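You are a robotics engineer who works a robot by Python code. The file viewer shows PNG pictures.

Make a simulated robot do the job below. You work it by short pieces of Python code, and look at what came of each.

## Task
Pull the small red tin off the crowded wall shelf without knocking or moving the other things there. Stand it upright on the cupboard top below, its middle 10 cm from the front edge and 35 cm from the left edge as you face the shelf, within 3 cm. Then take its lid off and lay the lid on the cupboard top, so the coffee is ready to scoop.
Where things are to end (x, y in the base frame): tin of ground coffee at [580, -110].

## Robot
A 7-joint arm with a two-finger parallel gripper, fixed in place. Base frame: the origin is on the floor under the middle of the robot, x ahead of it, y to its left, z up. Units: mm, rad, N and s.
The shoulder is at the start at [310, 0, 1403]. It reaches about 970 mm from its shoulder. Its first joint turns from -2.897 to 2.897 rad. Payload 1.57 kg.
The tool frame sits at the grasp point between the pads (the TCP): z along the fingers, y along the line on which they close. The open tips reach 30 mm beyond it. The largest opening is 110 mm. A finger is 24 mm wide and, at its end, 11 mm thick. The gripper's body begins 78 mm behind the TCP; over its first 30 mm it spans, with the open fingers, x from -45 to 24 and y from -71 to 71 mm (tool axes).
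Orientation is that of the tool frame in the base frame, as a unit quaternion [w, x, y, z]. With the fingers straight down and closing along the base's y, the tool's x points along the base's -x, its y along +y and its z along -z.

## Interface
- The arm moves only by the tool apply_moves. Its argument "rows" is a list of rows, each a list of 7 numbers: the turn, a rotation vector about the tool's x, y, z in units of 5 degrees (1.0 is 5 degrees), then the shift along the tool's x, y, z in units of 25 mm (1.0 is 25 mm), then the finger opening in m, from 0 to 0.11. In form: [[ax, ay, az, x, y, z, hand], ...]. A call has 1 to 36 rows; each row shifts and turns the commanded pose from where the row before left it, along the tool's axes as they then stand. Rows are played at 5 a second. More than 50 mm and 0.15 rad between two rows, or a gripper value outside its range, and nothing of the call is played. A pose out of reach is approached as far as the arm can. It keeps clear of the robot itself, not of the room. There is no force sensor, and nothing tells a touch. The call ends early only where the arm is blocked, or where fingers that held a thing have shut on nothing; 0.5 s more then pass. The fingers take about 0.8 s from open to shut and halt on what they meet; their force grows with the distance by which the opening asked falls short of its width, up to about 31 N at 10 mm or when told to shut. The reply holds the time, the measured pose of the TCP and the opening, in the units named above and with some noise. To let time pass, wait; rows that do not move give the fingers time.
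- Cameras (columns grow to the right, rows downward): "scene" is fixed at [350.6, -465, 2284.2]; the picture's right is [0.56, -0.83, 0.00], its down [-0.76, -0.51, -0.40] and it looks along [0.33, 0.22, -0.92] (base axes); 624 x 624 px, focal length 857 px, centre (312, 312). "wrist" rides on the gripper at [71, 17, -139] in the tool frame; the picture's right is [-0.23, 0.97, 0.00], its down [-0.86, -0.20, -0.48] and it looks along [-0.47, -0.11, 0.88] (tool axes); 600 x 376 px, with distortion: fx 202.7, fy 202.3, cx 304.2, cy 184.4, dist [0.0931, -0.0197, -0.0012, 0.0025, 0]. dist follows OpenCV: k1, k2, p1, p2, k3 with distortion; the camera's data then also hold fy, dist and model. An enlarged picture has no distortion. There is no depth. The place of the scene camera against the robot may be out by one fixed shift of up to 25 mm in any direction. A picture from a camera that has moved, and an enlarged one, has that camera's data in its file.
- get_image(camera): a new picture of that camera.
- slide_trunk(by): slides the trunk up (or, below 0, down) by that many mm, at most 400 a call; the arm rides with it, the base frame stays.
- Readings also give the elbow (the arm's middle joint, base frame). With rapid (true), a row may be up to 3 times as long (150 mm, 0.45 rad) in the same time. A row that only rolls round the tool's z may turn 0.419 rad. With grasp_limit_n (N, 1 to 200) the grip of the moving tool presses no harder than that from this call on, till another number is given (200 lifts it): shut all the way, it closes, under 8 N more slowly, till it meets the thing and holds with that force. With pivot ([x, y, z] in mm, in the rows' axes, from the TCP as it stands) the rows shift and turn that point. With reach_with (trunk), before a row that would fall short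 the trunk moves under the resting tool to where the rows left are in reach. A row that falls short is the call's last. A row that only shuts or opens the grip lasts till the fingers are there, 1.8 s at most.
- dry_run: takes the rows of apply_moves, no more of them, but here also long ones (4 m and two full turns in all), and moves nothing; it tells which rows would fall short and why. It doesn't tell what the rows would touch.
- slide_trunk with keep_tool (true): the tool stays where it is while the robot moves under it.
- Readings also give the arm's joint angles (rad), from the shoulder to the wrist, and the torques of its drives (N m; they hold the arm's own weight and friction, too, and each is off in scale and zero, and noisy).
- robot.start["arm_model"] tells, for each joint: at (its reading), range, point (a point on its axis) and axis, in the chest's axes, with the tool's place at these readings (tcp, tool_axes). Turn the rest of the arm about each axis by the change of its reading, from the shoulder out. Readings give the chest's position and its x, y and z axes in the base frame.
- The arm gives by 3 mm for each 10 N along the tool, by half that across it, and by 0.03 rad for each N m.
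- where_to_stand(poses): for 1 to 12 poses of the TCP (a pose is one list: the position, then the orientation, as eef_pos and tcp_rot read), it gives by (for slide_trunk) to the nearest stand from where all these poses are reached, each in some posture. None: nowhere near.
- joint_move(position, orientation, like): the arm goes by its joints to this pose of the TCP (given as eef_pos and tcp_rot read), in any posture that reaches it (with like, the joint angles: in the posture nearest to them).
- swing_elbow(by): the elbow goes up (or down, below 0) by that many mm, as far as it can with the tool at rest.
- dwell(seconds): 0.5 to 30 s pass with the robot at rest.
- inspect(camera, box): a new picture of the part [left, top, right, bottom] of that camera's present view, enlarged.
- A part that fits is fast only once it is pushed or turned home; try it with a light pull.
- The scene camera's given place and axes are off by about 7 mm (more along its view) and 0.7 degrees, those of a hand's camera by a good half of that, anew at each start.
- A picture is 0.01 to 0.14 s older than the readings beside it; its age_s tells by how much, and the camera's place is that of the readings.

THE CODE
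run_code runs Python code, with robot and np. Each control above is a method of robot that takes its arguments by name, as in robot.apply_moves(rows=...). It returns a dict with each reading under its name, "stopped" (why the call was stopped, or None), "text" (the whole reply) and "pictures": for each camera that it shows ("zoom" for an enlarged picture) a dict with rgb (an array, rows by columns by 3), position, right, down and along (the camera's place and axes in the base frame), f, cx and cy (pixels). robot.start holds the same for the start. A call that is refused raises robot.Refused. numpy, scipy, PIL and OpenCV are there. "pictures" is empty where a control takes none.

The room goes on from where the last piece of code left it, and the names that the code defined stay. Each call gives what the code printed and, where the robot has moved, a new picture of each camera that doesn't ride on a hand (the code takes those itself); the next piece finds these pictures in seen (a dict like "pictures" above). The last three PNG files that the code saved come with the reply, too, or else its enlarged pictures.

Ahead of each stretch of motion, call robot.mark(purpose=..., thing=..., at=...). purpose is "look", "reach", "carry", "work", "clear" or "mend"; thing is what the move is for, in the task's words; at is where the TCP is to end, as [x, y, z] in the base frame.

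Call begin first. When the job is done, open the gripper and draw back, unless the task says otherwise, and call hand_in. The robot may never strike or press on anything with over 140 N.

Request:
begin()

```text
The code runs in /workdir/runs/start0.
time: 0.0
eef_pos: [712.7, 47.4, 1499.2]
tcp_rot: [0.0, 0.0, 1.0, 0.0]
finger_gap: 110.0
joint angles: [0.789, 2.002, -0.998, 1.717, 2.136, -2.011, 1.187]
joint torques: [-1.98, 16.52, 4.81, -4.43, 0.04, 0.05, -0.05]
elbow: [571.6, -218.0, 1579.9]
trunk travel left (down, up): [-578.0, 32.0]
chest position: [311.2, -0.1, 1402.2]
chest axes: [[1.0, 0.0, -0.0006], [0.0, 1.0, 0.0001], [0.0006, -0.0001, 1.0]]
at 0 s; pictures: scene
```

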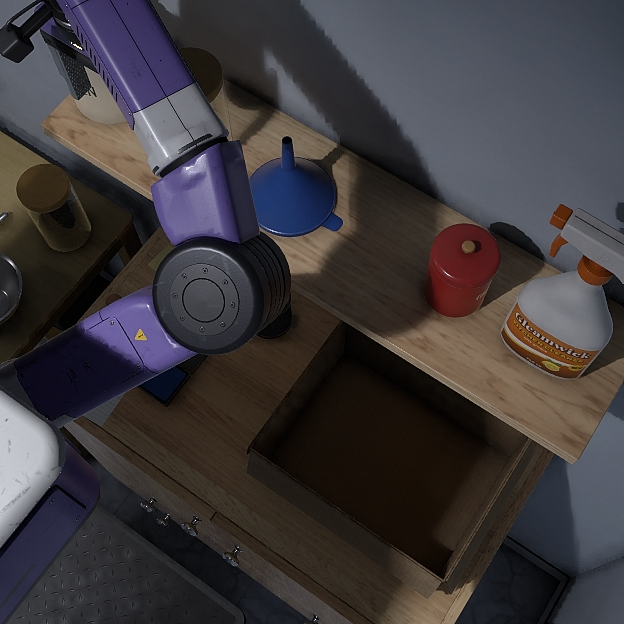

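```python
from PIL import Image
import pprint
s=robot.start
for k,v in s.items():
    if k!='pictures': pprint.pprint((k,v))
for k,p in s['pictures'].items():
    print(k,{a:b for a,b in p.items() if a!='rgb'})
w=robot.get_image(camera='wrist')
p=w['pictures']['wrist'];print({a:b for a,b in p.items() if a!='rgb'})
w0=p
Image.fromarray(p['rgb']).resize((1200,752)).save('w.png')
z=robot.inspect(camera='scene',box=[400,200,540,340])
ztin=z['pictures']['zoom']
print({a:b for a,b in ztin.items() if a!='rgb'},ztin['rgb'].shape)
Image.fromarray(ztin['rgb']).save('z.png')
sc0=s['pictures']['scene']
Image.fromarray(sc0['rgb']).resize((1248,1248),Image.LANCZOS).save('s.png')
```

```text
('stopped', None)
('text',
 'time: 0.0\n'
 'eef_pos: [712.7, 47.4, 1499.2]\n'
 'tcp_rot: [0.0, 0.0, 1.0, 0.0]\n'
 'finger_gap: 110.0\n'
 'joint angles: [0.789, 2.002, -0.998, 1.717, 2.136, -2.011, 1.187]\n'
 'joint torques: [-1.98, 16.52, 4.81, -4.43, 0.04, 0.05, -0.05]\n'
 'elbow: [571.6, -218.0, 1579.9]\n'
 'trunk travel left (down, up): [-578.0, 32.0]\n'
 'chest position: [311.2, -0.1, 1402.2]\n'
 'chest axes: [[1.0, 0.0, -0.0006], [0.0, 1.0, 0.0001], [0.0006, -0.0001, '
 '1.0]]')
('time', 0.0)
('eef_pos', [712.7, 47.4, 1499.2])
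('tcp_rot', [0.0, 0.0, 1.0, 0.0])
('finger_gap', 110.0)
('joint angles', [0.789, 2.002, -0.998, 1.717, 2.136, -2.011, 1.187])
('joint torques', [-1.98, 16.52, 4.81, -4.43, 0.04, 0.05, -0.05])
('elbow', [571.6, -218.0, 1579.9])
('trunk travel left (down, up)', [-578.0, 32.0])
('chest position', [311.2, -0.1, 1402.2])
('chest axes',
 [[1.0, 0.0, -0.0006], [0.0, 1.0, 0.0001], [0.0006, -0.0001, 1.0]])
('arm_model',
 {'at': [0.78941, 2.00242, -0.9992, 1.71705, 2.13681, -2.0101, 1.18595],
  'axis': [[0.0006, -0.0001, -1.0],
           [-0.7099, -0.7043, -0.0004],
           [0.6395, -0.6447, 0.4188],
           [-0.6323, -0.1312, 0.7635],
           [0.3395, 0.839, 0.4253],
           [0.9269, -0.3754, 0.0007],
           [0.0007, -0.0002, -1.0]],
  'point': [[-0.9, 0.2, 101.0],
            [-0.9, 0.2, 1.0],
            [72.3, -73.7, 48.9],
            [259.8, -217.3, 179.5],
            [323.0, -146.5, 244.0],
            [401.1, 46.6, 341.9],
            [401.2, 46.6, 271.9]],
  'range': [[-2.86234, 2.86234],
            [-1.46608, 2.16421],
            [-2.56563, 2.56563],
            [0.03491, 2.56563],
            [-2.86234, 2.86234],
            [-2.00713, 2.00713],
            [-3.00197, 3.00197]],
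  'slides': [False, False, False, False, False, False, False],
  'tcp': [401.3, 46.5, 98.9],
  'tool_axes': [[-1.0, 0.0, -0.0007],
                [0.0, 1.0, -0.0002],
                [0.0007, -0.0002, -1.0]]})
scene {'position': array([ 350.6, -465. , 2284.2]), 'right': array([ 0.5574, -0.8302,  0.    ]), 'down': array([-0.7619, -0.5115, -0.3972]), 'along': array([ 0.3298,  0.2214, -0.9177]), 'f': 857.2, 'cx': 312.0, 'cy': 312.0, 'age_s': 0.1}
wrist {'position': array([ 643.1,   62.3, 1639. ]), 'right': array([2.274e-01, 9.737e-01, 6.000e-04]), 'down': array([ 0.8552, -0.2   ,  0.4782]), 'along': array([ 0.4658, -0.1083, -0.8783]), 'f': 202.7, 'cx': 304.2, 'cy': 184.4, 'fy': 202.3, 'dist': array([ 0.0931, -0.0197, -0.0012,  0.0025,  0.    ]), 'model': 'radial', 'age_s': 0.083}
{'position': array([ 643.1,   62.3, 1639. ]), 'right': array([2.274e-01, 9.737e-01, 6.000e-04]), 'down': array([ 0.8552, -0.2   ,  0.4782]), 'along': array([ 0.4658, -0.1083, -0.8783]), 'f': 202.7, 'cx': 304.2, 'cy': 184.4, 'fy': 202.3, 'dist': array([ 0.0931, -0.0197, -0.0012,  0.0025,  0.    ]), 'model': 'radial', 'age_s': 0.083}
{'position': array([ 350.6, -465. , 2284.2]), 'right': array([ 0.5574, -0.8302,  0.    ]), 'down': array([-0.7619, -0.5115, -0.3972]), 'along': array([ 0.3298,  0.2214, -0.9177]), 'f': 3820.7, 'cx': -392.2, 'cy': 499.2, 'age_s': 0.1} (624, 624, 3)
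at 0 s; pictures: w.png, z.png, s.png
```

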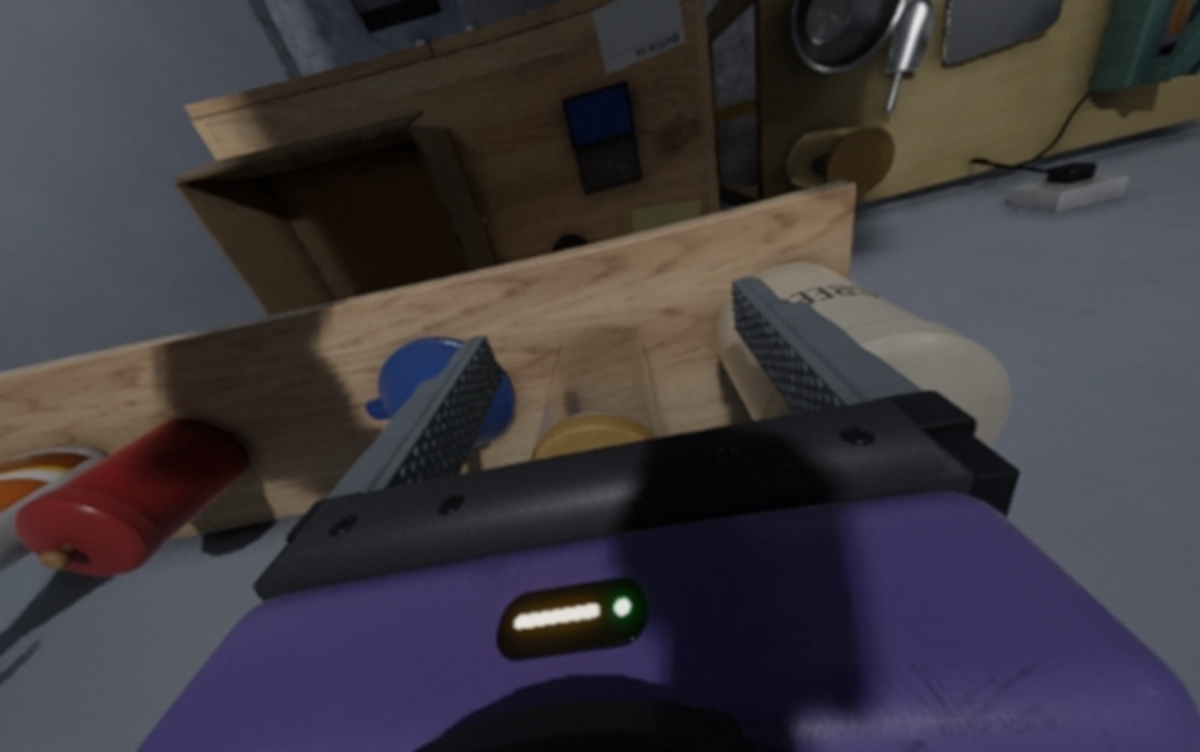

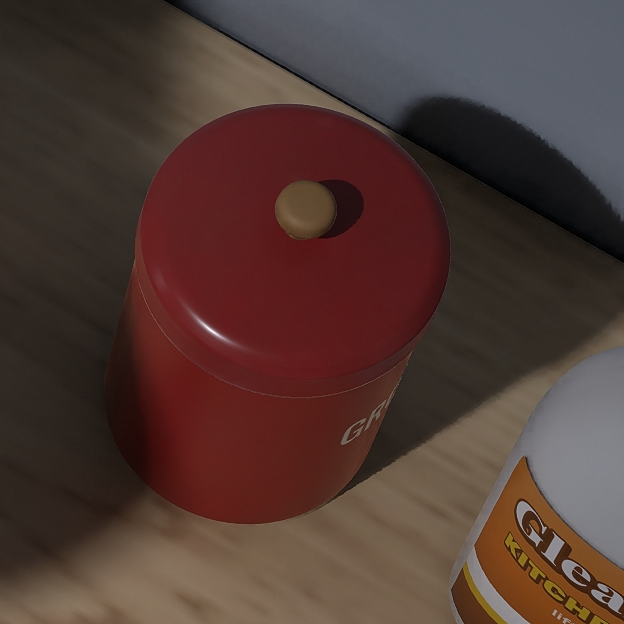

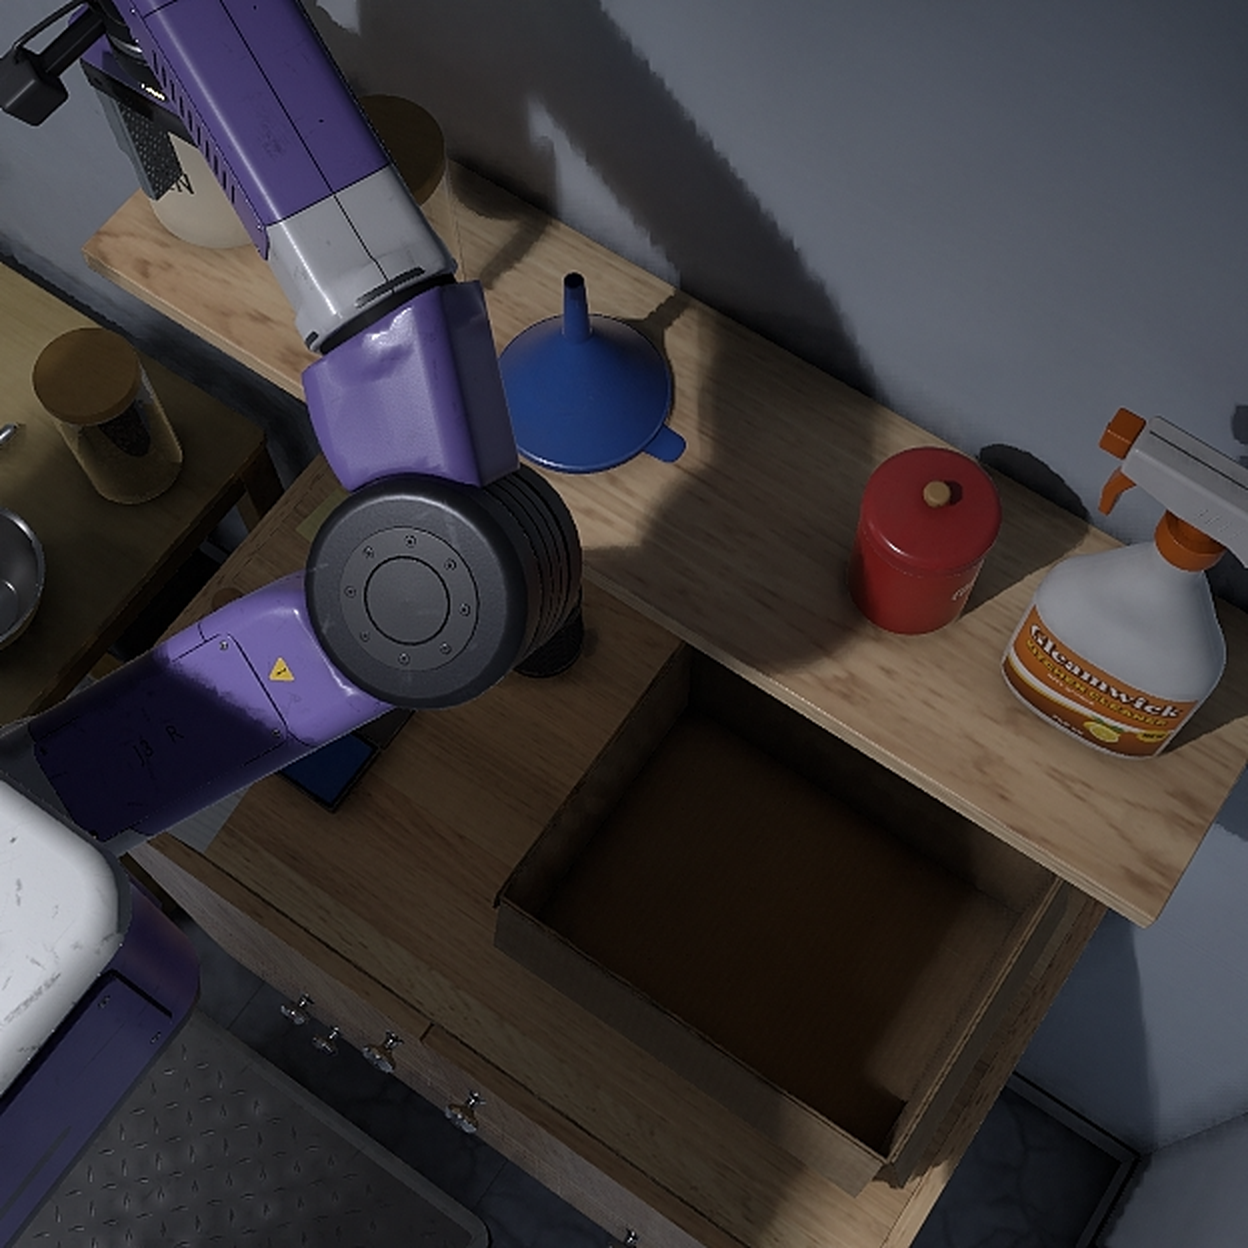

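```python
import cv2
from scipy.spatial.transform import Rotation as R
def ray(p,u,v):
    if 'dist' in p and p.get('dist') is not None:
        K=np.array([[p['f'],0,p['cx']],[0,p.get('fy',p['f']),p['cy']],[0,0,1]])
        x,y=cv2.undistortPointsIter(np.array([[[u,v]]],float),K,np.array(p['dist']),None,None,(cv2.TERM_CRITERIA_COUNT|cv2.TERM_CRITERIA_EPS,100,1e-9))[0,0]
    else:
        x=(u-p['cx'])/p['f'];y=(v-p['cy'])/p.get('fy',p['f'])
    d=np.array(p['along'])+x*np.array(p['right'])+y*np.array(p['down'])
    return np.array(p['position'],float),d/np.linalg.norm(d)
def onz(p,u,v,z):
    o,d=ray(p,u,v);return o+d*(z-o[2])/d[2]
def tri(*rs):
    A=np.zeros((3,3));b=np.zeros(3)
    for o,d in rs:
        M=np.eye(3)-np.outer(d,d);A+=M;b+=M@o
    x=np.linalg.solve(A,b)
    return x.round(1),[round(float(np.linalg.norm(np.cross(x-o,d))),1) for o,d in rs]
def proj(p,X):
    X=np.atleast_2d(X)-np.array(p['position'])
    c=np.stack([X@p['right'],X@p['down'],X@p['along']],1)
    K=np.array([[p['f'],0,p['cx']],[0,p.get('fy',p['f']),p['cy']],[0,0,1]],float)
    d=np.array(p['dist'],float) if p.get('dist') is not None else np.zeros(5)
    return cv2.projectPoints(c,np.zeros(3),np.zeros(3),K,d)[0][:,0]
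def zoom(cam,box,name=None,gamma=1):
    p=robot.inspect(camera=cam,box=box)['pictures']['zoom']
    if name: Image.fromarray((255*(p['rgb']/255.)**gamma).astype('uint8')).save(name)
    return p
print('knob',tri(ray(ztin,306,208),ray(w0,27,279)))
print('shelf left front corner',tri(ray(sc0,41.5,124),ray(w0,427.5,92)))
print('box corner FL',tri(ray(sc0,249,451),ray(w0,211,56)))
print('box corner FR',tri(ray(sc0,444,581),ray(w0,89,90)))
print('pad corner',tri(ray(sc0,166.5,405),ray(w0,281.5,49.5)))
za=zoom('wrist',[0,190,150,310],'a.png',.7)
zb=zoom('wrist',[170,0,380,140],'b.png',.7)
zc=zoom('scene',[40,260,320,540],'c.png',.6)
print(za['rgb'].shape,zb['rgb'].shape)
```

```text
knob (array([ 811.9, -362.2, 1438.7]), [4.7, 4.7])
shelf left front corner (array([ 702.3,  195.5, 1367.1]), [3.9, 3.9])
box corner FL (array([ 563.8, -188.7,  951.9]), [12.4, 12.4])
box corner FR (array([ 568.6, -547.9,  968.5]), [5.0, 5.0])
pad corner (array([5.751e+02, 7.000e-01, 8.367e+02]), [6.4, 6.4])
(377, 600, 3) (377, 600, 3)
at 0 s; pictures: a.png, b.png, c.png
```

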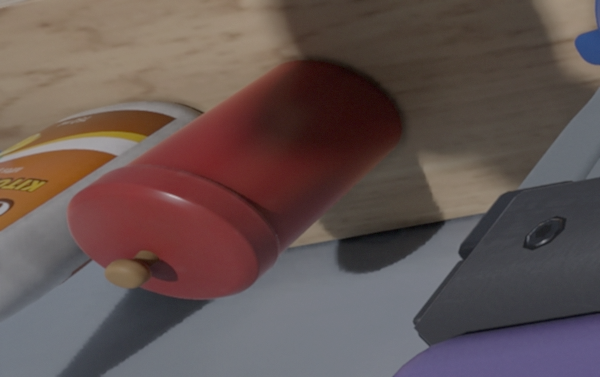

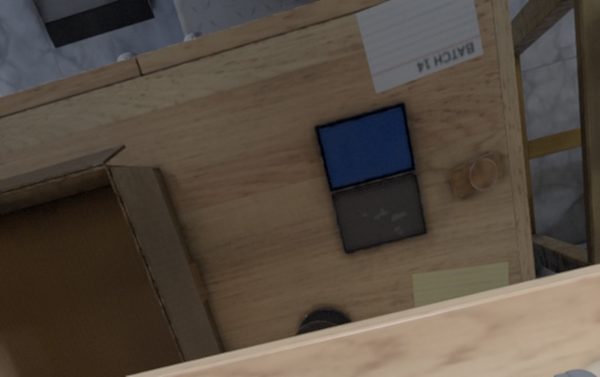

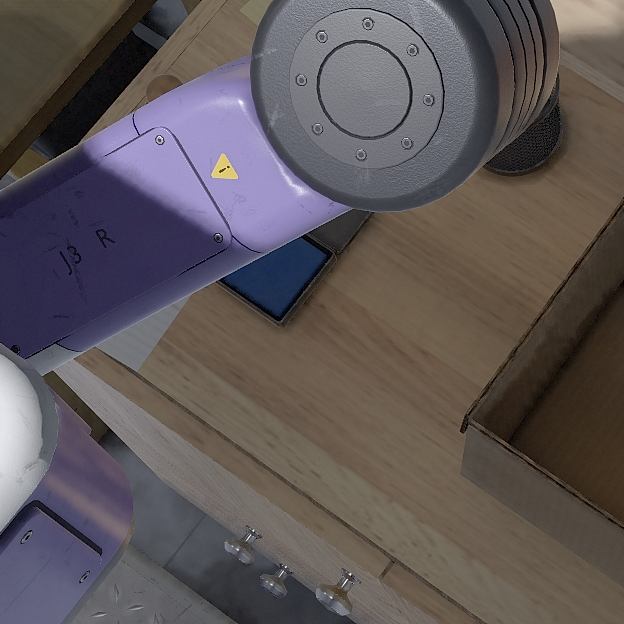

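```python
print('knob',tri(ray(ztin,306,208),ray(za,127,273)))
print('pad corner',tri(ray(zc,283,323),ray(zb,316,127)))
print('drawer gap',tri(ray(zc,392,562),ray(zb,141,76)))
print('box FL top',tri(ray(zc,467,419),ray(zb,107,165)))
print('box FL bottom',tri(ray(zc,461,473),ray(zb,159,167)))
for z in (800,830,850,870,900):
    print(z,'front scene',onz(zc,392,562,z).round(),onz(zc,137,372,z).round(),'left scene',onz(zc,170,45,z).round(),'wrist front',onz(zb,141,76,z).round(),onz(zb,355,14,z).round(),'wrist left',onz(zb,533,270,z).round(),onz(zb,510,20,z).round())
for z in (1280,1300,1320,1340,1360):
    print(z,'shelf front scene',onz(sc0,41.5,124,z).round(),onz(sc0,578,459,z).round(),'wrist',onz(w0,427.5,92,z).round(),onz(w0,0,187,z).round(),onz(w0,250,133,z).round(), 'back',onz(sc0,230,81,z).round(),onz(sc0,545,263,z).round())
zd=zoom('scene',[0,0,200,200],'a.png',.6)
ze=zoom('scene',[424,160,624,400],'b.png',.6)
zf=zoom('scene',[140,280,340,480],'c.png',.5)
```

```text
knob (array([ 812.5, -362.1, 1438.8]), [4.1, 4.1])
pad corner (array([5.760e+02, 4.000e-01, 8.354e+02]), [6.2, 6.2])
drawer gap (array([ 478.1, -180.9,  818.9]), [2.5, 2.5])
box FL top (array([ 570.9, -196.3,  979.7]), [3.9, 3.9])
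box FL bottom (array([ 564.7, -190. ,  834.8]), [2.4, 2.4])
800 front scene [ 482. -179.  800.] [489.  80. 800.] left scene [730. 242. 800.] wrist front [ 472. -185.  800.] [474.  74. 800.] wrist left [791. 241. 800.] [519. 244. 800.]
830 front scene [ 479. -184.  830.] [487.  69. 830.] left scene [722. 227. 830.] wrist front [ 478. -176.  830.] [480.  74. 830.] wrist left [786. 235. 830.] [524. 237. 830.]
850 front scene [ 477. -188.  850.] [485.  62. 850.] left scene [717. 218. 850.] wrist front [ 482. -170.  850.] [484.  73. 850.] wrist left [783. 231. 850.] [526. 233. 850.]
870 front scene [ 476. -192.  870.] [483.  55. 870.] left scene [712. 208. 870.] wrist front [ 486. -165.  870.] [488.  73. 870.] wrist left [779. 226. 870.] [529. 229. 870.]
900 front scene [ 473. -198.  900.] [480.  44. 900.] left scene [704. 194. 900.] wrist front [ 492. -156.  900.] [494.  73. 900.] wrist left [774. 220. 900.] [534. 222. 900.]
1280 shelf front scene [ 739.  255. 1280.] [ 730. -591. 1280.] wrist [ 718.  242. 1280.] [ 711. -532. 1280.] [ 712.  -51. 1280.] back [ 947.   78. 1280.] [ 940. -437. 1280.]
1300 shelf front scene [ 731.  241. 1300.] [ 722. -589. 1300.] wrist [ 713.  232. 1300.] [ 708. -499. 1300.] [ 708.  -45. 1300.] back [ 936.   68. 1300.] [ 928. -438. 1300.]
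1320 shelf front scene [ 723.  226. 1320.] [ 715. -586. 1320.] wrist [ 709.  222. 1320.] [ 704. -466. 1320.] [ 704.  -39. 1320.] back [ 924.   57. 1320.] [ 916. -438. 1320.]
1340 shelf front scene [ 716.  212. 1340.] [ 707. -584. 1340.] wrist [ 705.  212. 1340.] [ 700. -433. 1340.] [ 700.  -32. 1340.] back [ 912.   46. 1340.] [ 904. -439. 1340.]
1360 shelf front scene [ 708.  198. 1360.] [ 699. -581. 1360.] wrist [ 701.  202. 1360.] [ 696. -400. 1360.] [ 696.  -26. 1360.] back [ 900.   35. 1360.] [ 893. -439. 1360.]
at 0 s; pictures: a.png, b.png, c.png
```

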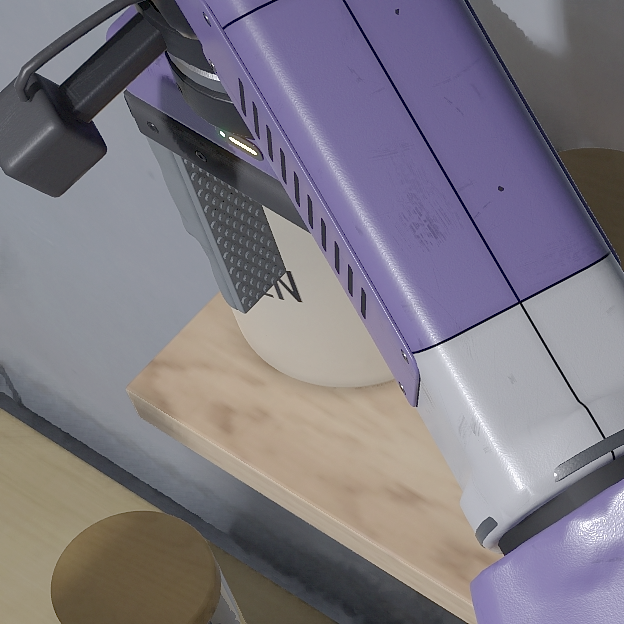

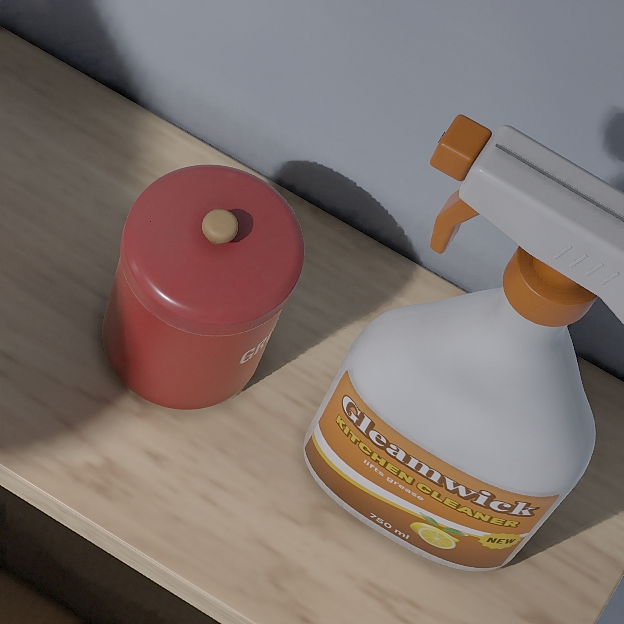

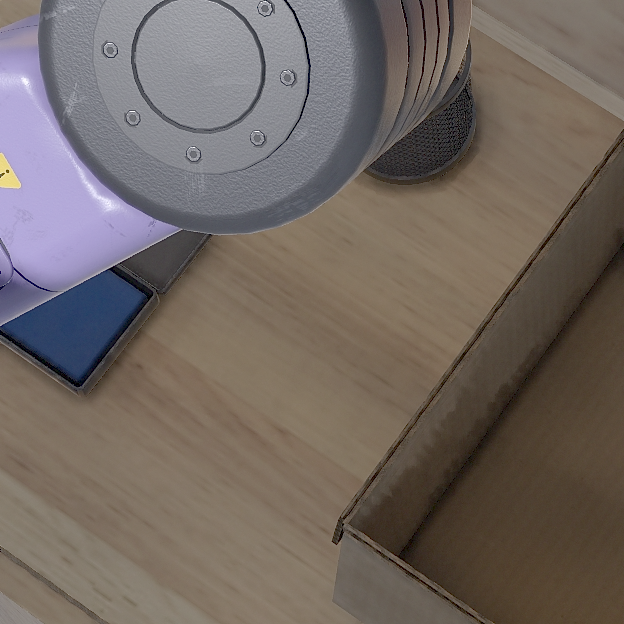

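```python
from scipy.optimize import least_squares
def fitcirc(p,pts,z):
    P=np.array([onz(p,u,v,z)[:2] for u,v in pts])
    r=least_squares(lambda a:np.linalg.norm(P-a[:2],axis=1)-a[2],[*P.mean(0),30])
    return r.x.round(1),np.abs(r.fun).max().round(2)
base=[(106,410),(115,450),(150,490),(200,517),(250,524),(300,515),(335,496)]
lidb=[(137,280),(160,326),(200,367),(250,391),(300,398),(350,389),(400,362)]
for z in (1290,1300,1310,1320): print('base',z,fitcirc(ztin,base,z))
for z in (1390,1400,1410): print('lid bottom',z,fitcirc(ztin,lidb,z))
for z in (1300,1310): print('bottle base',[onz(ze,u,v,z).round() for u,v in [(306,470),(330,505),(400,545),(470,570),(510,560)]])
for z in (1540,1570): print('nozzle',onz(ze,432,160,z).round(),onz(ze,457,115,z).round(),'neck',onz(ze,548,280,z-60).round())
print('funnel',[onz(sc0,u,v,1305).round() for u,v in [(292,195),(341,224),(292,236)]])
print('cup',[onz(zf,u,v,830).round() for u,v in [(368,172),(420,183),(465,155),(476,120)]])
print('pad',[onz(zf,u,v,830).round() for u,v in [(85,396),(160,305),(212,238)]])
am=robot.start['arm_model']
AX=np.array(am['axis']);AX/=np.linalg.norm(AX,axis=1)[:,None];PT=np.array(am['point']);Q0=np.array(am['at']);RNG=np.array(am['range'])
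def fk(q,chest=np.array([311.2,-.1,1402.2])):
    Rm=np.eye(3);t=np.zeros(3);pts=[]
    for i in range(7):
        pts.append(Rm@PT[i]+t+chest)
        Ri=R.from_rotvec(AX[i]*(q[i]-Q0[i])).as_matrix()
        t=Rm@(PT[i]-Ri@PT[i])+t;Rm=Rm@Ri
    return Rm@np.array(am['tcp'])+t+chest,Rm@np.array(am['tool_axes']).T,np.array(pts)
def ori(yaw,pitch):
    # pitch: degrees below horizontal, yaw: heading of the fingers
    return R.from_euler('z',yaw,degrees=True)*R.from_euler('y',-(90-pitch),degrees=True)*R.from_quat([0,1,0,0])
def wxyz(r): q=r.as_quat();return [q[3],q[0],q[1],q[2]]
def rot(q): return R.from_quat([q[1],q[2],q[3],q[0]])
for pitch in (35,45,55):
  for yaw in (0,-20):
    print(pitch,yaw,robot.where_to_stand(poses=[[812,-362,1365,*wxyz(ori(yaw,pitch))]])['text'])
  for yaw in (40,20,0,-20,-45):
    print('  place',pitch,yaw,robot.where_to_stand(poses=[[580,-110,890,*wxyz(ori(yaw,pitch))]])['text'])
```

```text
base 1290 (array([ 834.5, -358.1,   38.9]), np.float64(0.67))
base 1300 (array([ 829.6, -359.2,   38.5]), np.float64(0.66))
base 1310 (array([ 824.8, -360.3,   38.2]), np.float64(0.65))
base 1320 (array([ 819.9, -361.4,   37.8]), np.float64(0.65))
lid bottom 1390 (array([ 828.6, -359. ,   40.4]), np.float64(0.32))
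lid bottom 1400 (array([ 823.3, -360.2,   39.9]), np.float64(0.32))
lid bottom 1410 (array([ 817.9, -361.3,   39.4]), np.float64(0.32))
bottle base [array([ 803., -443., 1300.]), array([ 793., -461., 1300.]), array([ 794., -498., 1300.]), array([ 801., -531., 1300.]), array([ 816., -544., 1300.])]
bottle base [array([ 798., -444., 1310.]), array([ 789., -461., 1310.]), array([ 789., -498., 1310.]), array([ 797., -530., 1310.]), array([ 811., -543., 1310.])]
nozzle [ 831. -427. 1540.] [ 854. -426. 1540.] neck [ 846. -488. 1480.]
nozzle [ 811. -429. 1570.] [ 833. -427. 1570.] neck [ 828. -487. 1510.]
funnel [array([ 828., -113., 1305.]), array([ 827., -191., 1305.]), array([ 777., -148., 1305.])]
cup [array([780., -58., 830.]), array([791., -87., 830.]), array([820., -99., 830.]), array([842., -92., 830.])]
pad [array([579.,  -4., 830.]), array([646.,  -6., 830.]), array([696.,  -7., 830.])]
35 0 by: 0.0
35 -20 by: 0.0
  place 35 40 by: 0.0
  place 35 20 by: 0.0
  place 35 0 by: 0.0
  place 35 -20 by: 0.0
  place 35 -45 by: 0.0
45 0 by: 0.0
45 -20 by: 0.0
  place 45 40 by: 0.0
  place 45 20 by: 0.0
  place 45 0 by: 0.0
  place 45 -20 by: 0.0
  place 45 -45 by: 0.0
55 0 by: 0.0
55 -20 by: 0.0
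  place 55 40 by: 0.0
  place 55 20 by: 0.0
  place 55 0 by: 0.0
  place 55 -20 by: 0.0
  place 55 -45 by: 0.0
at 0 s; pictures: scene
```

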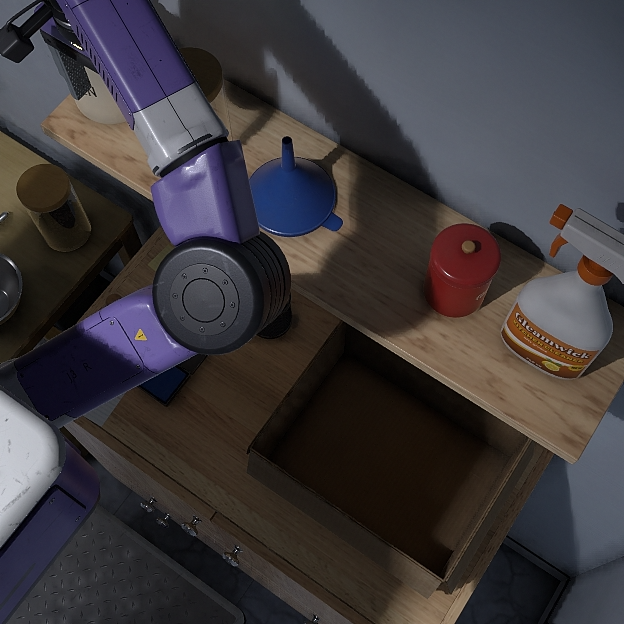

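```python
from scipy.spatial.transform import Slerp
from scipy.interpolate import PchipInterpolator
def rows_of(p0,r0,poses):
    rows=[];p=np.array(p0,float);r=r0
    for pn,rn,g in poses:
        rows.append([*((r.inv()*rn).as_rotvec()/np.radians(5)),*(r.inv().apply(np.array(pn)-p)/25),g])
        p=np.array(pn,float);r=rn
    return [[float(x) for x in a] for a in rows]
def path(p0,r0,g0,wps,step=30,astep=.10,ease=True):
    P=np.array([p0]+[w[0] for w in wps],float);Rs=R.concatenate([r0]+[w[1] for w in wps]);G=[g0]+[w[2] for w in wps]
    L=[max(np.linalg.norm(P[i+1]-P[i])/step,(Rs[i].inv()*Rs[i+1]).magnitude()/astep,1e-3) for i in range(len(wps))]
    S=np.r_[0,np.cumsum(L)]
    n=int(np.ceil(S[-1]))+(2 if ease else 0)
    w=np.ones(n)
    if ease and n>=3:
        w=np.minimum(1,np.minimum(np.arange(1,n+1),np.arange(n,0,-1))/3)
    t=np.minimum(np.cumsum(w)/w.sum()*S[-1],S[-1])
    f=PchipInterpolator(S,P);sl=Slerp(S,Rs)
    return rows_of(p0,r0,[(f(a),sl(a),float(np.interp(a,S,G))) for a in t])
st=robot.start
p0=np.array(st['eef_pos']);r0=rot(st['tcp_rot'])
for pitch,yaw,yp in ((45,-20,-20),(45,-20,0),(45,-10,20),(40,-10,30),(35,-10,30)):
    r=ori(yaw,pitch);G=np.array([815,-362,1375.])
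    wps=[(G-r.apply([0,0,130]),r,.105),(G,r,.105),(G+[0,0,25],r,.07),([620,-320,1400],r,.07),([585,-150,1150],ori(yp,pitch),.07),([580,-110,1050],ori(yp,pitch),.07),([580,-110,880],ori(yp,pitch),.07)]
    d=robot.dry_run(rows=rows_of(p0,r0,wps));print(pitch,yaw,yp,d)
# overlay of the tin model in the wrist zoom
def circ(c,r,z,n=72):
    a=np.linspace(0,2*np.pi,n);return np.c_[c[0]+r*np.cos(a),c[1]+r*np.sin(a),np.full(n,z)]
def overlay(p,curves,name,s=2,gamma=.7):
    im=cv2.resize((255*(p['rgb']/255.)**gamma).astype('uint8'),None,fx=s,fy=s,interpolation=cv2.INTER_CUBIC)
    for c in curves:
        uv=(proj(p,c)*s*16).astype(np.int32)
        cv2.polylines(im,[uv],False,(0,255,0),1,cv2.LINE_AA,4)
    Image.fromarray(im).save(name)
c=(808.5,-362)
overlay(za,[circ(c,37.5,1327),circ(c,39.3,1412),circ(c,7.5,1439)],'a.png')
```

```text
45 -20 -20 {'stopped': None, 'text': 'would fall short: row 5, 6, 7 (row 5: joint 4 at its end (1 is at the shoulder); short by 229.0 mm and 0.0 rad; another posture of the arm reaches the last pose; with reach_with the robot looks for a place from which the rows are in reach)', 'would fall short': 'row 5, 6, 7 (row 5: joint 4 at its end (1 is at the shoulder); short by 229.0 mm and 0.0 rad; another posture of the arm reaches the last pose; with reach_with the robot looks for a place from which the rows are in reach)', 'pictures': {}}
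45 -20 0 {'stopped': None, 'text': 'would fall short: row 5, 6, 7 (row 5: joint 4 at its end (1 is at the shoulder); short by 214.0 mm and 0.244 rad; another posture of the arm reaches the last pose; with reach_with the robot looks for a place from which the rows are in reach)', 'would fall short': 'row 5, 6, 7 (row 5: joint 4 at its end (1 is at the shoulder); short by 214.0 mm and 0.244 rad; another posture of the arm reaches the last pose; with reach_with the robot looks for a place from which the rows are in reach)', 'pictures': {}}
45 -10 20 {'stopped': None, 'text': 'would fall short: row 5, 6, 7 (row 5: joint 4 at its end (1 is at the shoulder); short by 143.0 mm and 0.244 rad; another posture of the arm reaches the last pose; with reach_with the robot looks for a place from which the rows are in reach)', 'would fall short': 'row 5, 6, 7 (row 5: joint 4 at its end (1 is at the shoulder); short by 143.0 mm and 0.244 rad; another posture of the arm reaches the last pose; with reach_with the robot looks for a place from which the rows are in reach)', 'pictures': {}}
40 -10 30 {'stopped': None, 'text': 'every row is in reach', 'every row is in reach': '', 'pictures': {}}
35 -10 30 {'stopped': None, 'text': 'every row is in reach', 'every row is in reach': '', 'pictures': {}}
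at 0 s; pictures: scene, a.png
```

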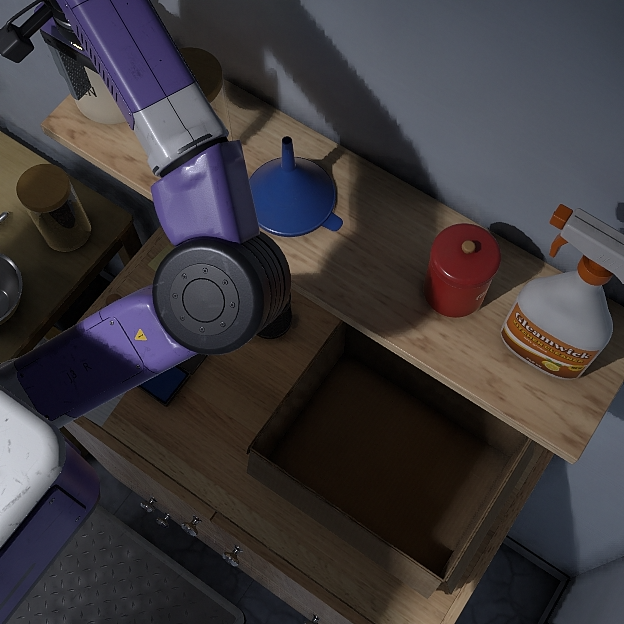

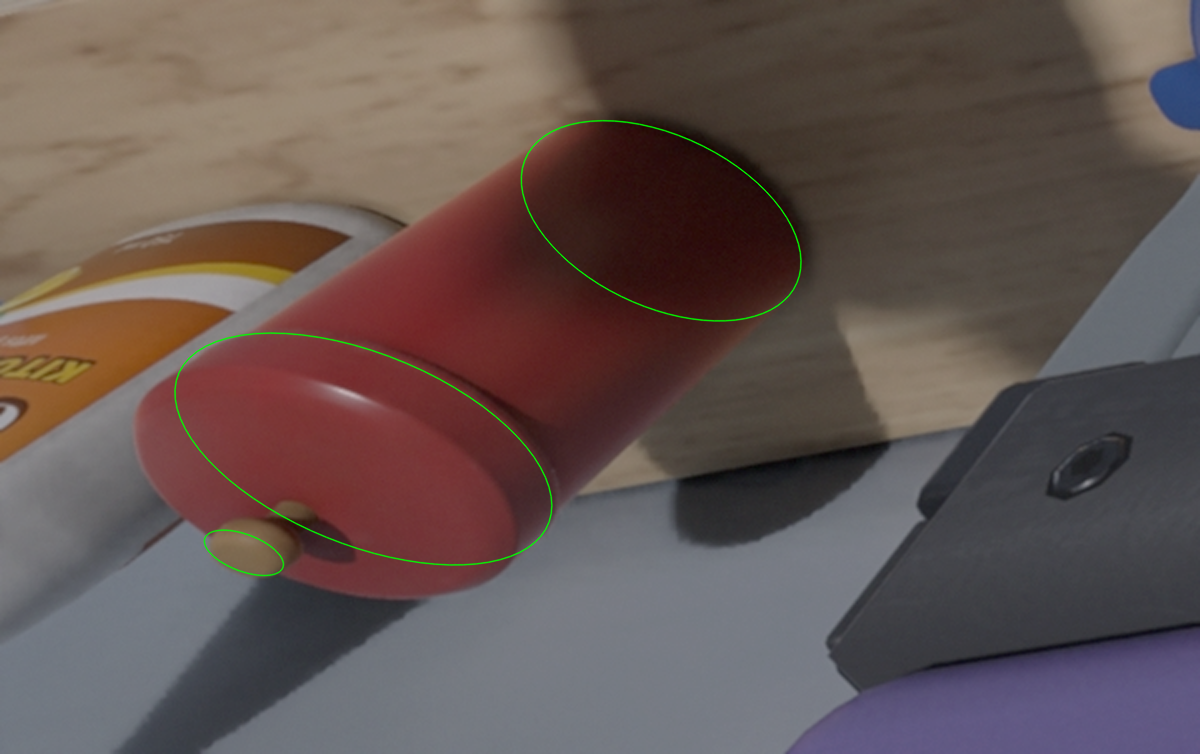

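```python
def ik(p,r,q,chest=np.array([311.2,-.1,1402.2]),wc=.02):
    mid=RNG.mean(1);hw=(RNG[:,1]-RNG[:,0])/2
    def f(a):
        P,M,_=fk(a,chest)
        return np.r_[(P-p),300*(R.from_matrix(M)*r.inv()).as_rotvec(),.3*(a-q),.3*wc**.5*((a-mid)/hw)**3*3]
    s=least_squares(f,np.clip(q,RNG[:,0]+1e-3,RNG[:,1]-1e-3),bounds=(RNG[:,0],RNG[:,1]))
    return s.x,np.linalg.norm(s.fun[:6])
for pitch,yaw,yp in ((45,-15,-15),(45,-15,0),(45,-15,15),(45,-15,30),(50,-15,0),(50,-15,20)):
    r=ori(yaw,pitch);G=np.array([810,-362,1378.]);rp=ori(yp,pitch)
    wps=[(G-r.apply([0,0,130]),r,.105),(G,r,.105),(G+[0,0,25],r,.07),([620,-345,1400],r,.07),([600,-300,1150],ori((yp+yaw)/2,pitch),.07),([580,-110,1050],rp,.07),([580,-110,880],rp,.07),(np.array([580,-110,880])-rp.apply([0,0,80]),rp,.1),([580,-110,990],ori(yp,90),.05),([580,-110,962],ori(yp,90),.05)]
    d=robot.dry_run(rows=rows_of(p0,r0,wps));print(pitch,yaw,yp,d['text'])
    if yp in (0,20):
        q=Q0.copy();pp=p0;rr=r0
        for pn,rn,g in wps:
            sl=Slerp([0,1],R.concatenate([rr,rn]))
            for t in np.linspace(0,1,9)[1:]:
                q,e=ik(pp+(np.array(pn)-pp)*t,sl(t),q)
            pp=np.array(pn,float);rr=rn
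            print('   ',q.round(2),round(e,1),fk(q)[2][3].round(),fk(q)[2][5].round())
```

```text
45 -15 -15 would fall short: row 6, 7, 8, 9 (row 6: joint 4 at its end (1 is at the shoulder); short by 194.0 mm and 0.0 rad; another posture of the arm reaches the last pose; with reach_with the robot looks for a place from which the rows are in reach)
45 -15 0 would fall short: row 6, 7, 8, 9 (row 6: joint 4 at its end (1 is at the shoulder); short by 160.0 mm and 0.087 rad; another posture of the arm reaches the last pose; with reach_with the robot looks for a place from which the rows are in reach)
    [ 1.69  1.6  -0.88  2.01  1.46 -1.53  0.57] 0.0 [ 295. -381. 1440.] [ 555. -294. 1642.]
    [ 1.57  1.51 -1.11  1.89  1.25 -1.36  0.54] 0.0 [ 346. -382. 1397.] [ 644. -317. 1550.]
    [ 1.55  1.55 -1.08  1.86  1.29 -1.38  0.54] 0.0 [ 350. -381. 1415.] [ 644. -317. 1575.]
    [ 2.01  1.46 -0.93  2.27  1.52 -1.44  0.5 ] 0.0 [ 177. -359. 1383.] [ 454. -300. 1572.]
    [ 2.34  1.01 -1.6   2.47  1.04 -1.21  0.17] 0.0 [ 113. -257. 1198.] [ 430. -277. 1322.]
    [ 2.09  1.34 -2.44  2.57  0.04 -0.75  1.01] 42.4 [ 151. -329. 1288.] [ 418. -143. 1187.]
    [ 2.42  0.94 -2.57  2.24  0.23 -0.68  0.38] 25.8 [ 106. -206. 1152.] [ 427. -134. 1064.]
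    [ 2.78  1.02 -2.57  2.45  0.56 -0.76 -0.05] 31.3 [  30. -129. 1176.] [ 366. -144. 1123.]
    [ 1.69  0.96 -1.9   2.39  0.93 -1.81  0.72] 0.0 [ 309. -308. 1174.] [ 580. -110. 1233.]
    [ 1.6   1.15 -2.04  2.34  0.95 -1.56  0.85] 0.0 [ 333. -342. 1232.] [ 580. -110. 1205.]
45 -15 15 would fall short: row 6 (row 6: joint 4 at its end (1 is at the shoulder); short by 97.0 mm and 0.122 rad; another posture of the arm reaches the last pose; with reach_with the robot looks for a place from which the rows are in reach)
45 -15 30 every row is in reach
50 -15 0 would fall short: row 6, 7, 8 (row 6: joint 4 at its end (1 is at the shoulder); short by 152.0 mm and 0.105 rad; another posture of the arm reaches the last pose; with reach_with the robot looks for a place from which the rows are in reach)
    [ 1.64  1.67 -0.9   1.91  1.53 -1.58  0.55] 0.0 [ 313. -378. 1466.] [ 578. -300. 1664.]
    [ 1.54  1.57 -1.12  1.83  1.32 -1.4   0.53] 0.0 [ 357. -380. 1418.] [ 659. -321. 1564.]
    [ 1.53  1.61 -1.09  1.79  1.36 -1.42  0.52] 0.0 [ 361. -379. 1435.] [ 659. -321. 1589.]
    [ 1.98  1.52 -0.94  2.22  1.58 -1.49  0.5 ] 0.0 [ 186. -363. 1406.] [ 469. -304. 1586.]
    [ 2.27  1.1  -1.57  2.45  1.08 -1.25  0.26] 0.0 [ 122. -285. 1229.] [ 445. -280. 1336.]
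    [ 1.95  1.42 -2.37  2.57  0.18 -0.82  1.08] 46.3 [ 197. -356. 1318.] [ 441. -148. 1204.]
    [ 2.34  0.95 -2.57  2.27  0.18 -0.8   0.49] 14.1 [ 121. -223. 1156.] [ 435. -122. 1073.]
    [ 2.63  1.04 -2.57  2.49  0.38 -0.87  0.21] 19.0 [  49. -172. 1182.] [ 384. -129. 1137.]
    [ 1.66  1.03 -1.92  2.39  0.96 -1.74  0.77] 0.0 [ 317. -323. 1197.] [ 580. -110. 1233.]
    [ 1.59  1.18 -2.06  2.34  0.96 -1.53  0.87] 0.0 [ 338. -347. 1242.] [ 580. -110. 1205.]
50 -15 20 would fall short: row 6 (row 6: joint 4 at its end (1 is at the shoulder); short by 76.0 mm and 0.122 rad; another posture of the arm reaches the last pose; with reach_with the robot looks for a place from which the rows are in reach)
    [ 1.64  1.67 -0.9   1.91  1.53 -1.58  0.55] 0.0 [ 313. -378. 1466.] [ 578. -300. 1664.]
    [ 1.54  1.57 -1.12  1.83  1.32 -1.4   0.53] 0.0 [ 357. -380. 1418.] [ 659. -321. 1564.]
    [ 1.53  1.61 -1.09  1.79  1.36 -1.42  0.52] 0.0 [ 361. -379. 1435.] [ 659. -321. 1589.]
    [ 1.98  1.52 -0.94  2.22  1.58 -1.49  0.5 ] 0.0 [ 186. -363. 1406.] [ 469. -304. 1586.]
    [ 2.27  1.08 -1.53  2.38  1.24 -1.25 -0.01] 0.0 [ 123. -283. 1224.] [ 444. -307. 1336.]
    [ 1.9   1.61 -2.36  2.57  0.35 -0.54  0.83] 13.8 [ 213. -371. 1392.] [ 439. -177. 1228.]
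    [ 2.02  1.2  -2.57  2.21  0.22 -0.5   0.54] 0.0 [ 181. -319. 1234.] [ 433. -163. 1066.]
    [ 2.16  1.37 -2.56  2.39  0.34 -0.47  0.43] 0.0 [ 123. -317. 1297.] [ 385. -181. 1127.]
    [ 1.48  1.4  -2.08  2.39  1.07 -1.36  0.66] 0.0 [ 377. -369. 1321.] [ 580. -110. 1233.]
    [ 1.49  1.34 -2.13  2.34  1.   -1.36  0.63] 0.0 [ 371. -363. 1295.] [ 580. -110. 1205.]
at 0 s; pictures: scene
```

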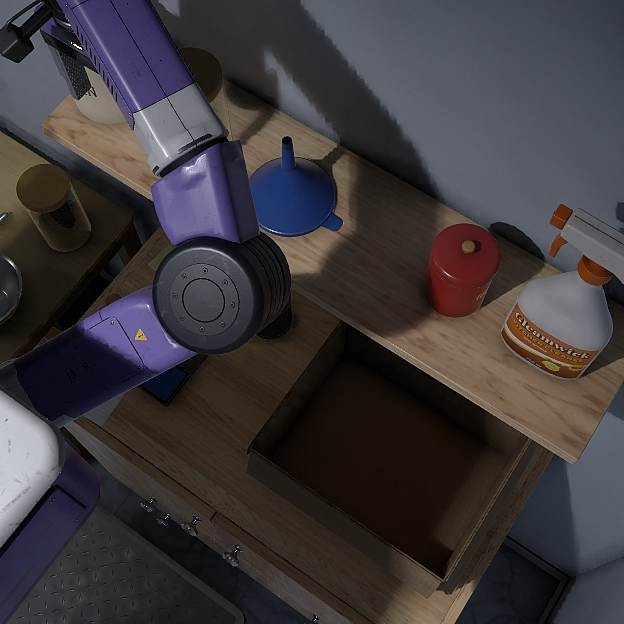

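```python
q=Q0.copy();q[3]=2.5656;pp=fk(q)[2];print('min dist',np.linalg.norm(pp[5]-pp[1]))
for dz in (0,-30):
 for pitch in (30,40,50,58):
  for yp in (0,-12):
    yaw=-15
    r=ori(yaw,pitch);G=np.array([810,-362,1371.]);rp=ori(yp,pitch);T=np.array([580,-110,874.])
    wps=[(G-r.apply([0,0,130]),r,.105),(G,r,.105),(G+[0,0,25],r,.07),([625,-350,1390],ori(0,pitch),.07),([625,-290,1170],ori(15,pitch),.07),([620,-130,1045],ori(15,pitch),.07),([590,-105,970],ori(0,pitch),.07),(T,rp,.07),(T-rp.apply([0,0,30])+[0,0,70],rp,.1),([580,-110,985],ori(yp,90),.05),([580,-110,962],ori(yp,90),.05)]
    wps=[(np.array(a)+[0,0,dz],b,c) for a,b,c in wps]
    d=robot.dry_run(rows=rows_of(p0,r0,wps));print(dz,pitch,yp,d['text'][:170])
```

```text
min dist 280.4149845586439
0 30 0 every row is in reach
0 30 -12 would fall short: row 10 (row 10: joint 4 at its end (1 is at the shoulder); short by 27.0 mm and 0.75 rad; another posture of the arm reaches the last pose; with reach_w
0 40 0 would fall short: row 7, 8, 9, 10 (row 7: joint 3 at its end (1 is at the shoulder); short by 8.0 mm and 0.017 rad; another posture of the arm reaches the last pose; with
0 40 -12 would fall short: row 7, 8, 9, 10 (row 7: joint 3 at its end (1 is at the shoulder); short by 8.0 mm and 0.017 rad; another posture of the arm reaches the last pose; with
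0 50 0 would fall short: row 8, 9, 10 (row 8: joint 3 at its end (1 is at the shoulder); short by 46.0 mm and 0.0 rad; another posture of the arm reaches the last pose; with rea
0 50 -12 would fall short: row 8, 9, 10 (row 8: joint 3 at its end (1 is at the shoulder); short by 61.0 mm and 0.14 rad; another posture of the arm reaches the last pose; with re
0 58 0 every row is in reach
0 58 -12 would fall short: row 8, 9, 10 (row 8: joint 3 at its end (1 is at the shoulder); short by 9.0 mm and 0.017 rad; another posture of the arm reaches the last pose; with re
-30 30 0 every row is in reach
-30 30 -12 every row is in reach
-30 40 0 every row is in reach
-30 40 -12 every row is in reach
-30 50 0 would fall short: row 8, 9 (row 8: joint 3 at its end (1 is at the shoulder); short by 71.0 mm and 0.0 rad; another posture of the arm reaches the last pose; with reach_w
-30 50 -12 would fall short: row 8, 9 (row 8: joint 3 at its end (1 is at the shoulder); short by 80.0 mm and 0.175 rad; another posture of the arm reaches the last pose; with reach
-30 58 0 every row is in reach
-30 58 -12 would fall short: row 8, 9 (row 8: joint 3 at its end (1 is at the shoulder); short by 25.0 mm and 0.052 rad; another posture of the arm reaches the last pose; with reach
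at 0 s; pictures: scene
```

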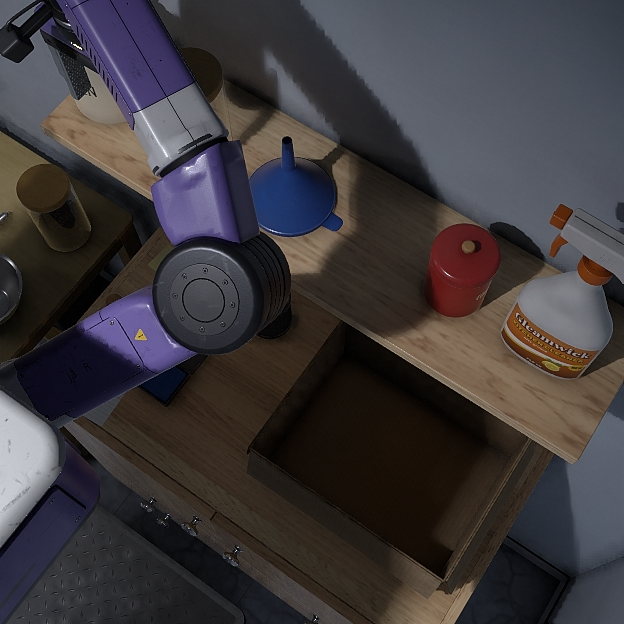

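```python
cur=dict(p=p0.copy(),r=r0,g=.11)
def go(wps,step=30,astep=.10,dry=False,**kw):
    global last
    rows=path(cur['p'],cur['r'],cur['g'],wps,step,astep)
    d=robot.dry_run(rows=rows)
    print(len(rows),'rows:',d['text'])
    if dry or 'every row' not in d['text']: return None
    last=robot.apply_moves(rows=rows,**kw)
    cur.update(p=np.array(wps[-1][0],float),r=wps[-1][1],g=wps[-1][2])
    print(last['text']);print('stopped',last['stopped'],'err',(np.array(last['eef_pos'])-cur['p']).round(1),(rot(last['tcp_rot'])*cur['r'].inv()).as_rotvec().round(3))
    return last
rg=ori(-12,30);G=np.array([810,-362,1375.])
pre=G-rg.apply([0,0,115])
robot.mark(purpose='reach',thing='small red tin',at=pre.round().tolist())
o=go([(pre,rg,.1)],step=32)
if o:
    w1=robot.get_image(camera='wrist')['pictures']['wrist']
    overlay(w1,[circ(c,37.5,1327),circ(c,39.3,1412),circ(c,7.5,1439)],'a.png')
```

```text
15 rows: every row is in reach
time: 4.2
eef_pos: [713.1, -342.1, 1432.9]
tcp_rot: [0.497, 0.091, 0.861, -0.05]
finger_gap: 99.6
joint angles: [1.78, 1.319, -0.881, 2.231, 1.241, -1.358, 0.499]
joint torques: [-2.16, 17.87, 5.26, -1.14, -0.49, 0.96, 0.0]
elbow: [258.7, -376.2, 1329.8]
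joints allow a turn about the tool's z of: [2.793, -3.665]
trunk travel left (down, up): [-578.0, 32.0]
chest position: [308.6, -0.6, 1403.8]
chest axes: [[1.0, 0.0, -0.0003], [0.0, 1.0, 0.0007], [0.0003, -0.0007, 1.0]]
stopped None err [ 0.5 -0.8  0.4] [ 0.004 -0.     0.001]
at 4 s; pictures: scene, a.png
```

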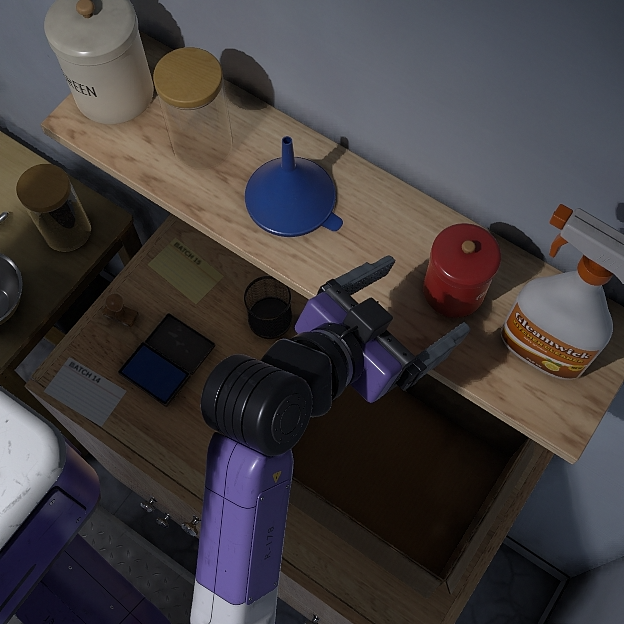

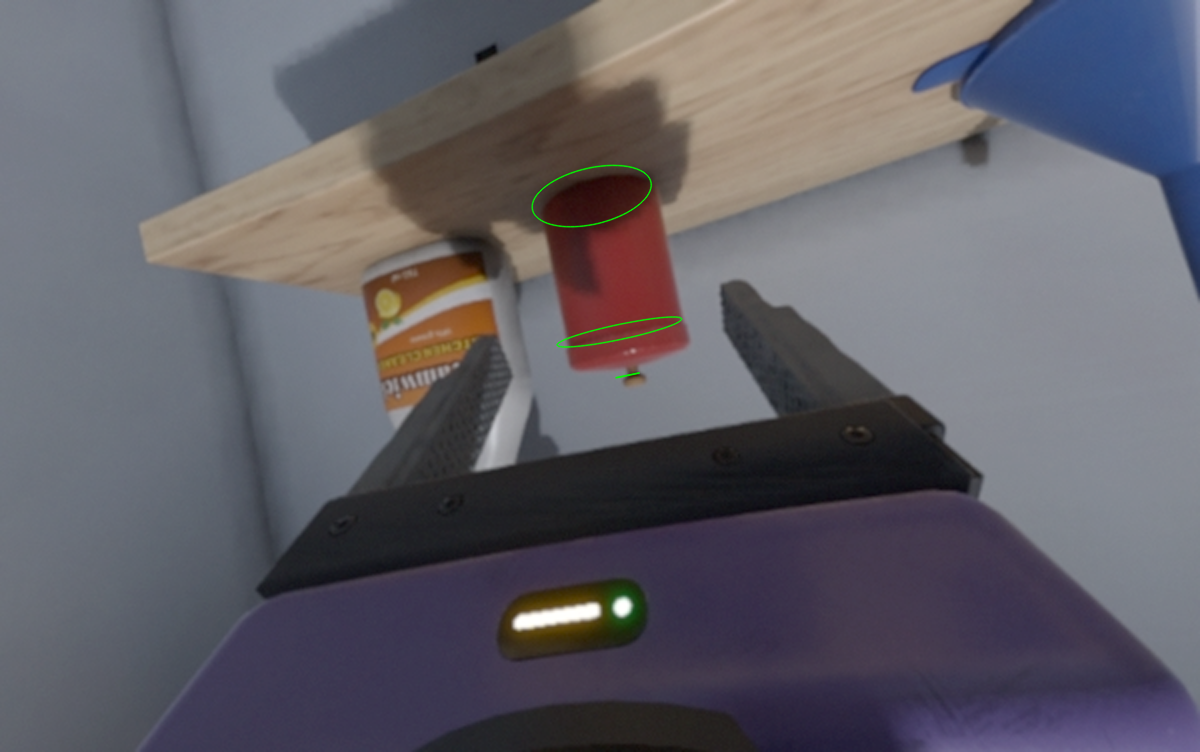

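```python
sc1=seen['scene'];L1=last
def toolpts(rd,P): return np.array(rd['eef_pos'])+rot(rd['tcp_rot']).apply(P)
def fingers(rd):
    h=rd['finger_gap']/2
    return [toolpts(rd,[[12,s*h,-40],[12,s*h,30],[-12,s*h,30],[-12,s*h,-40]]) for s in (1,-1)]+[toolpts(rd,[[12,s*h,30],[12,s*(h+11),30],[-12,s*(h+11),30],[-12,s*h,30]]) for s in (1,-1)]
z1=zoom('wrist',[215,75,405,205]);z1s=zoom('scene',[340,210,510,380])
overlay(z1,fingers(last),'a.png');overlay(z1s,fingers(last),'b.png')
```

```text
at 4 s; pictures: a.png, b.png
```

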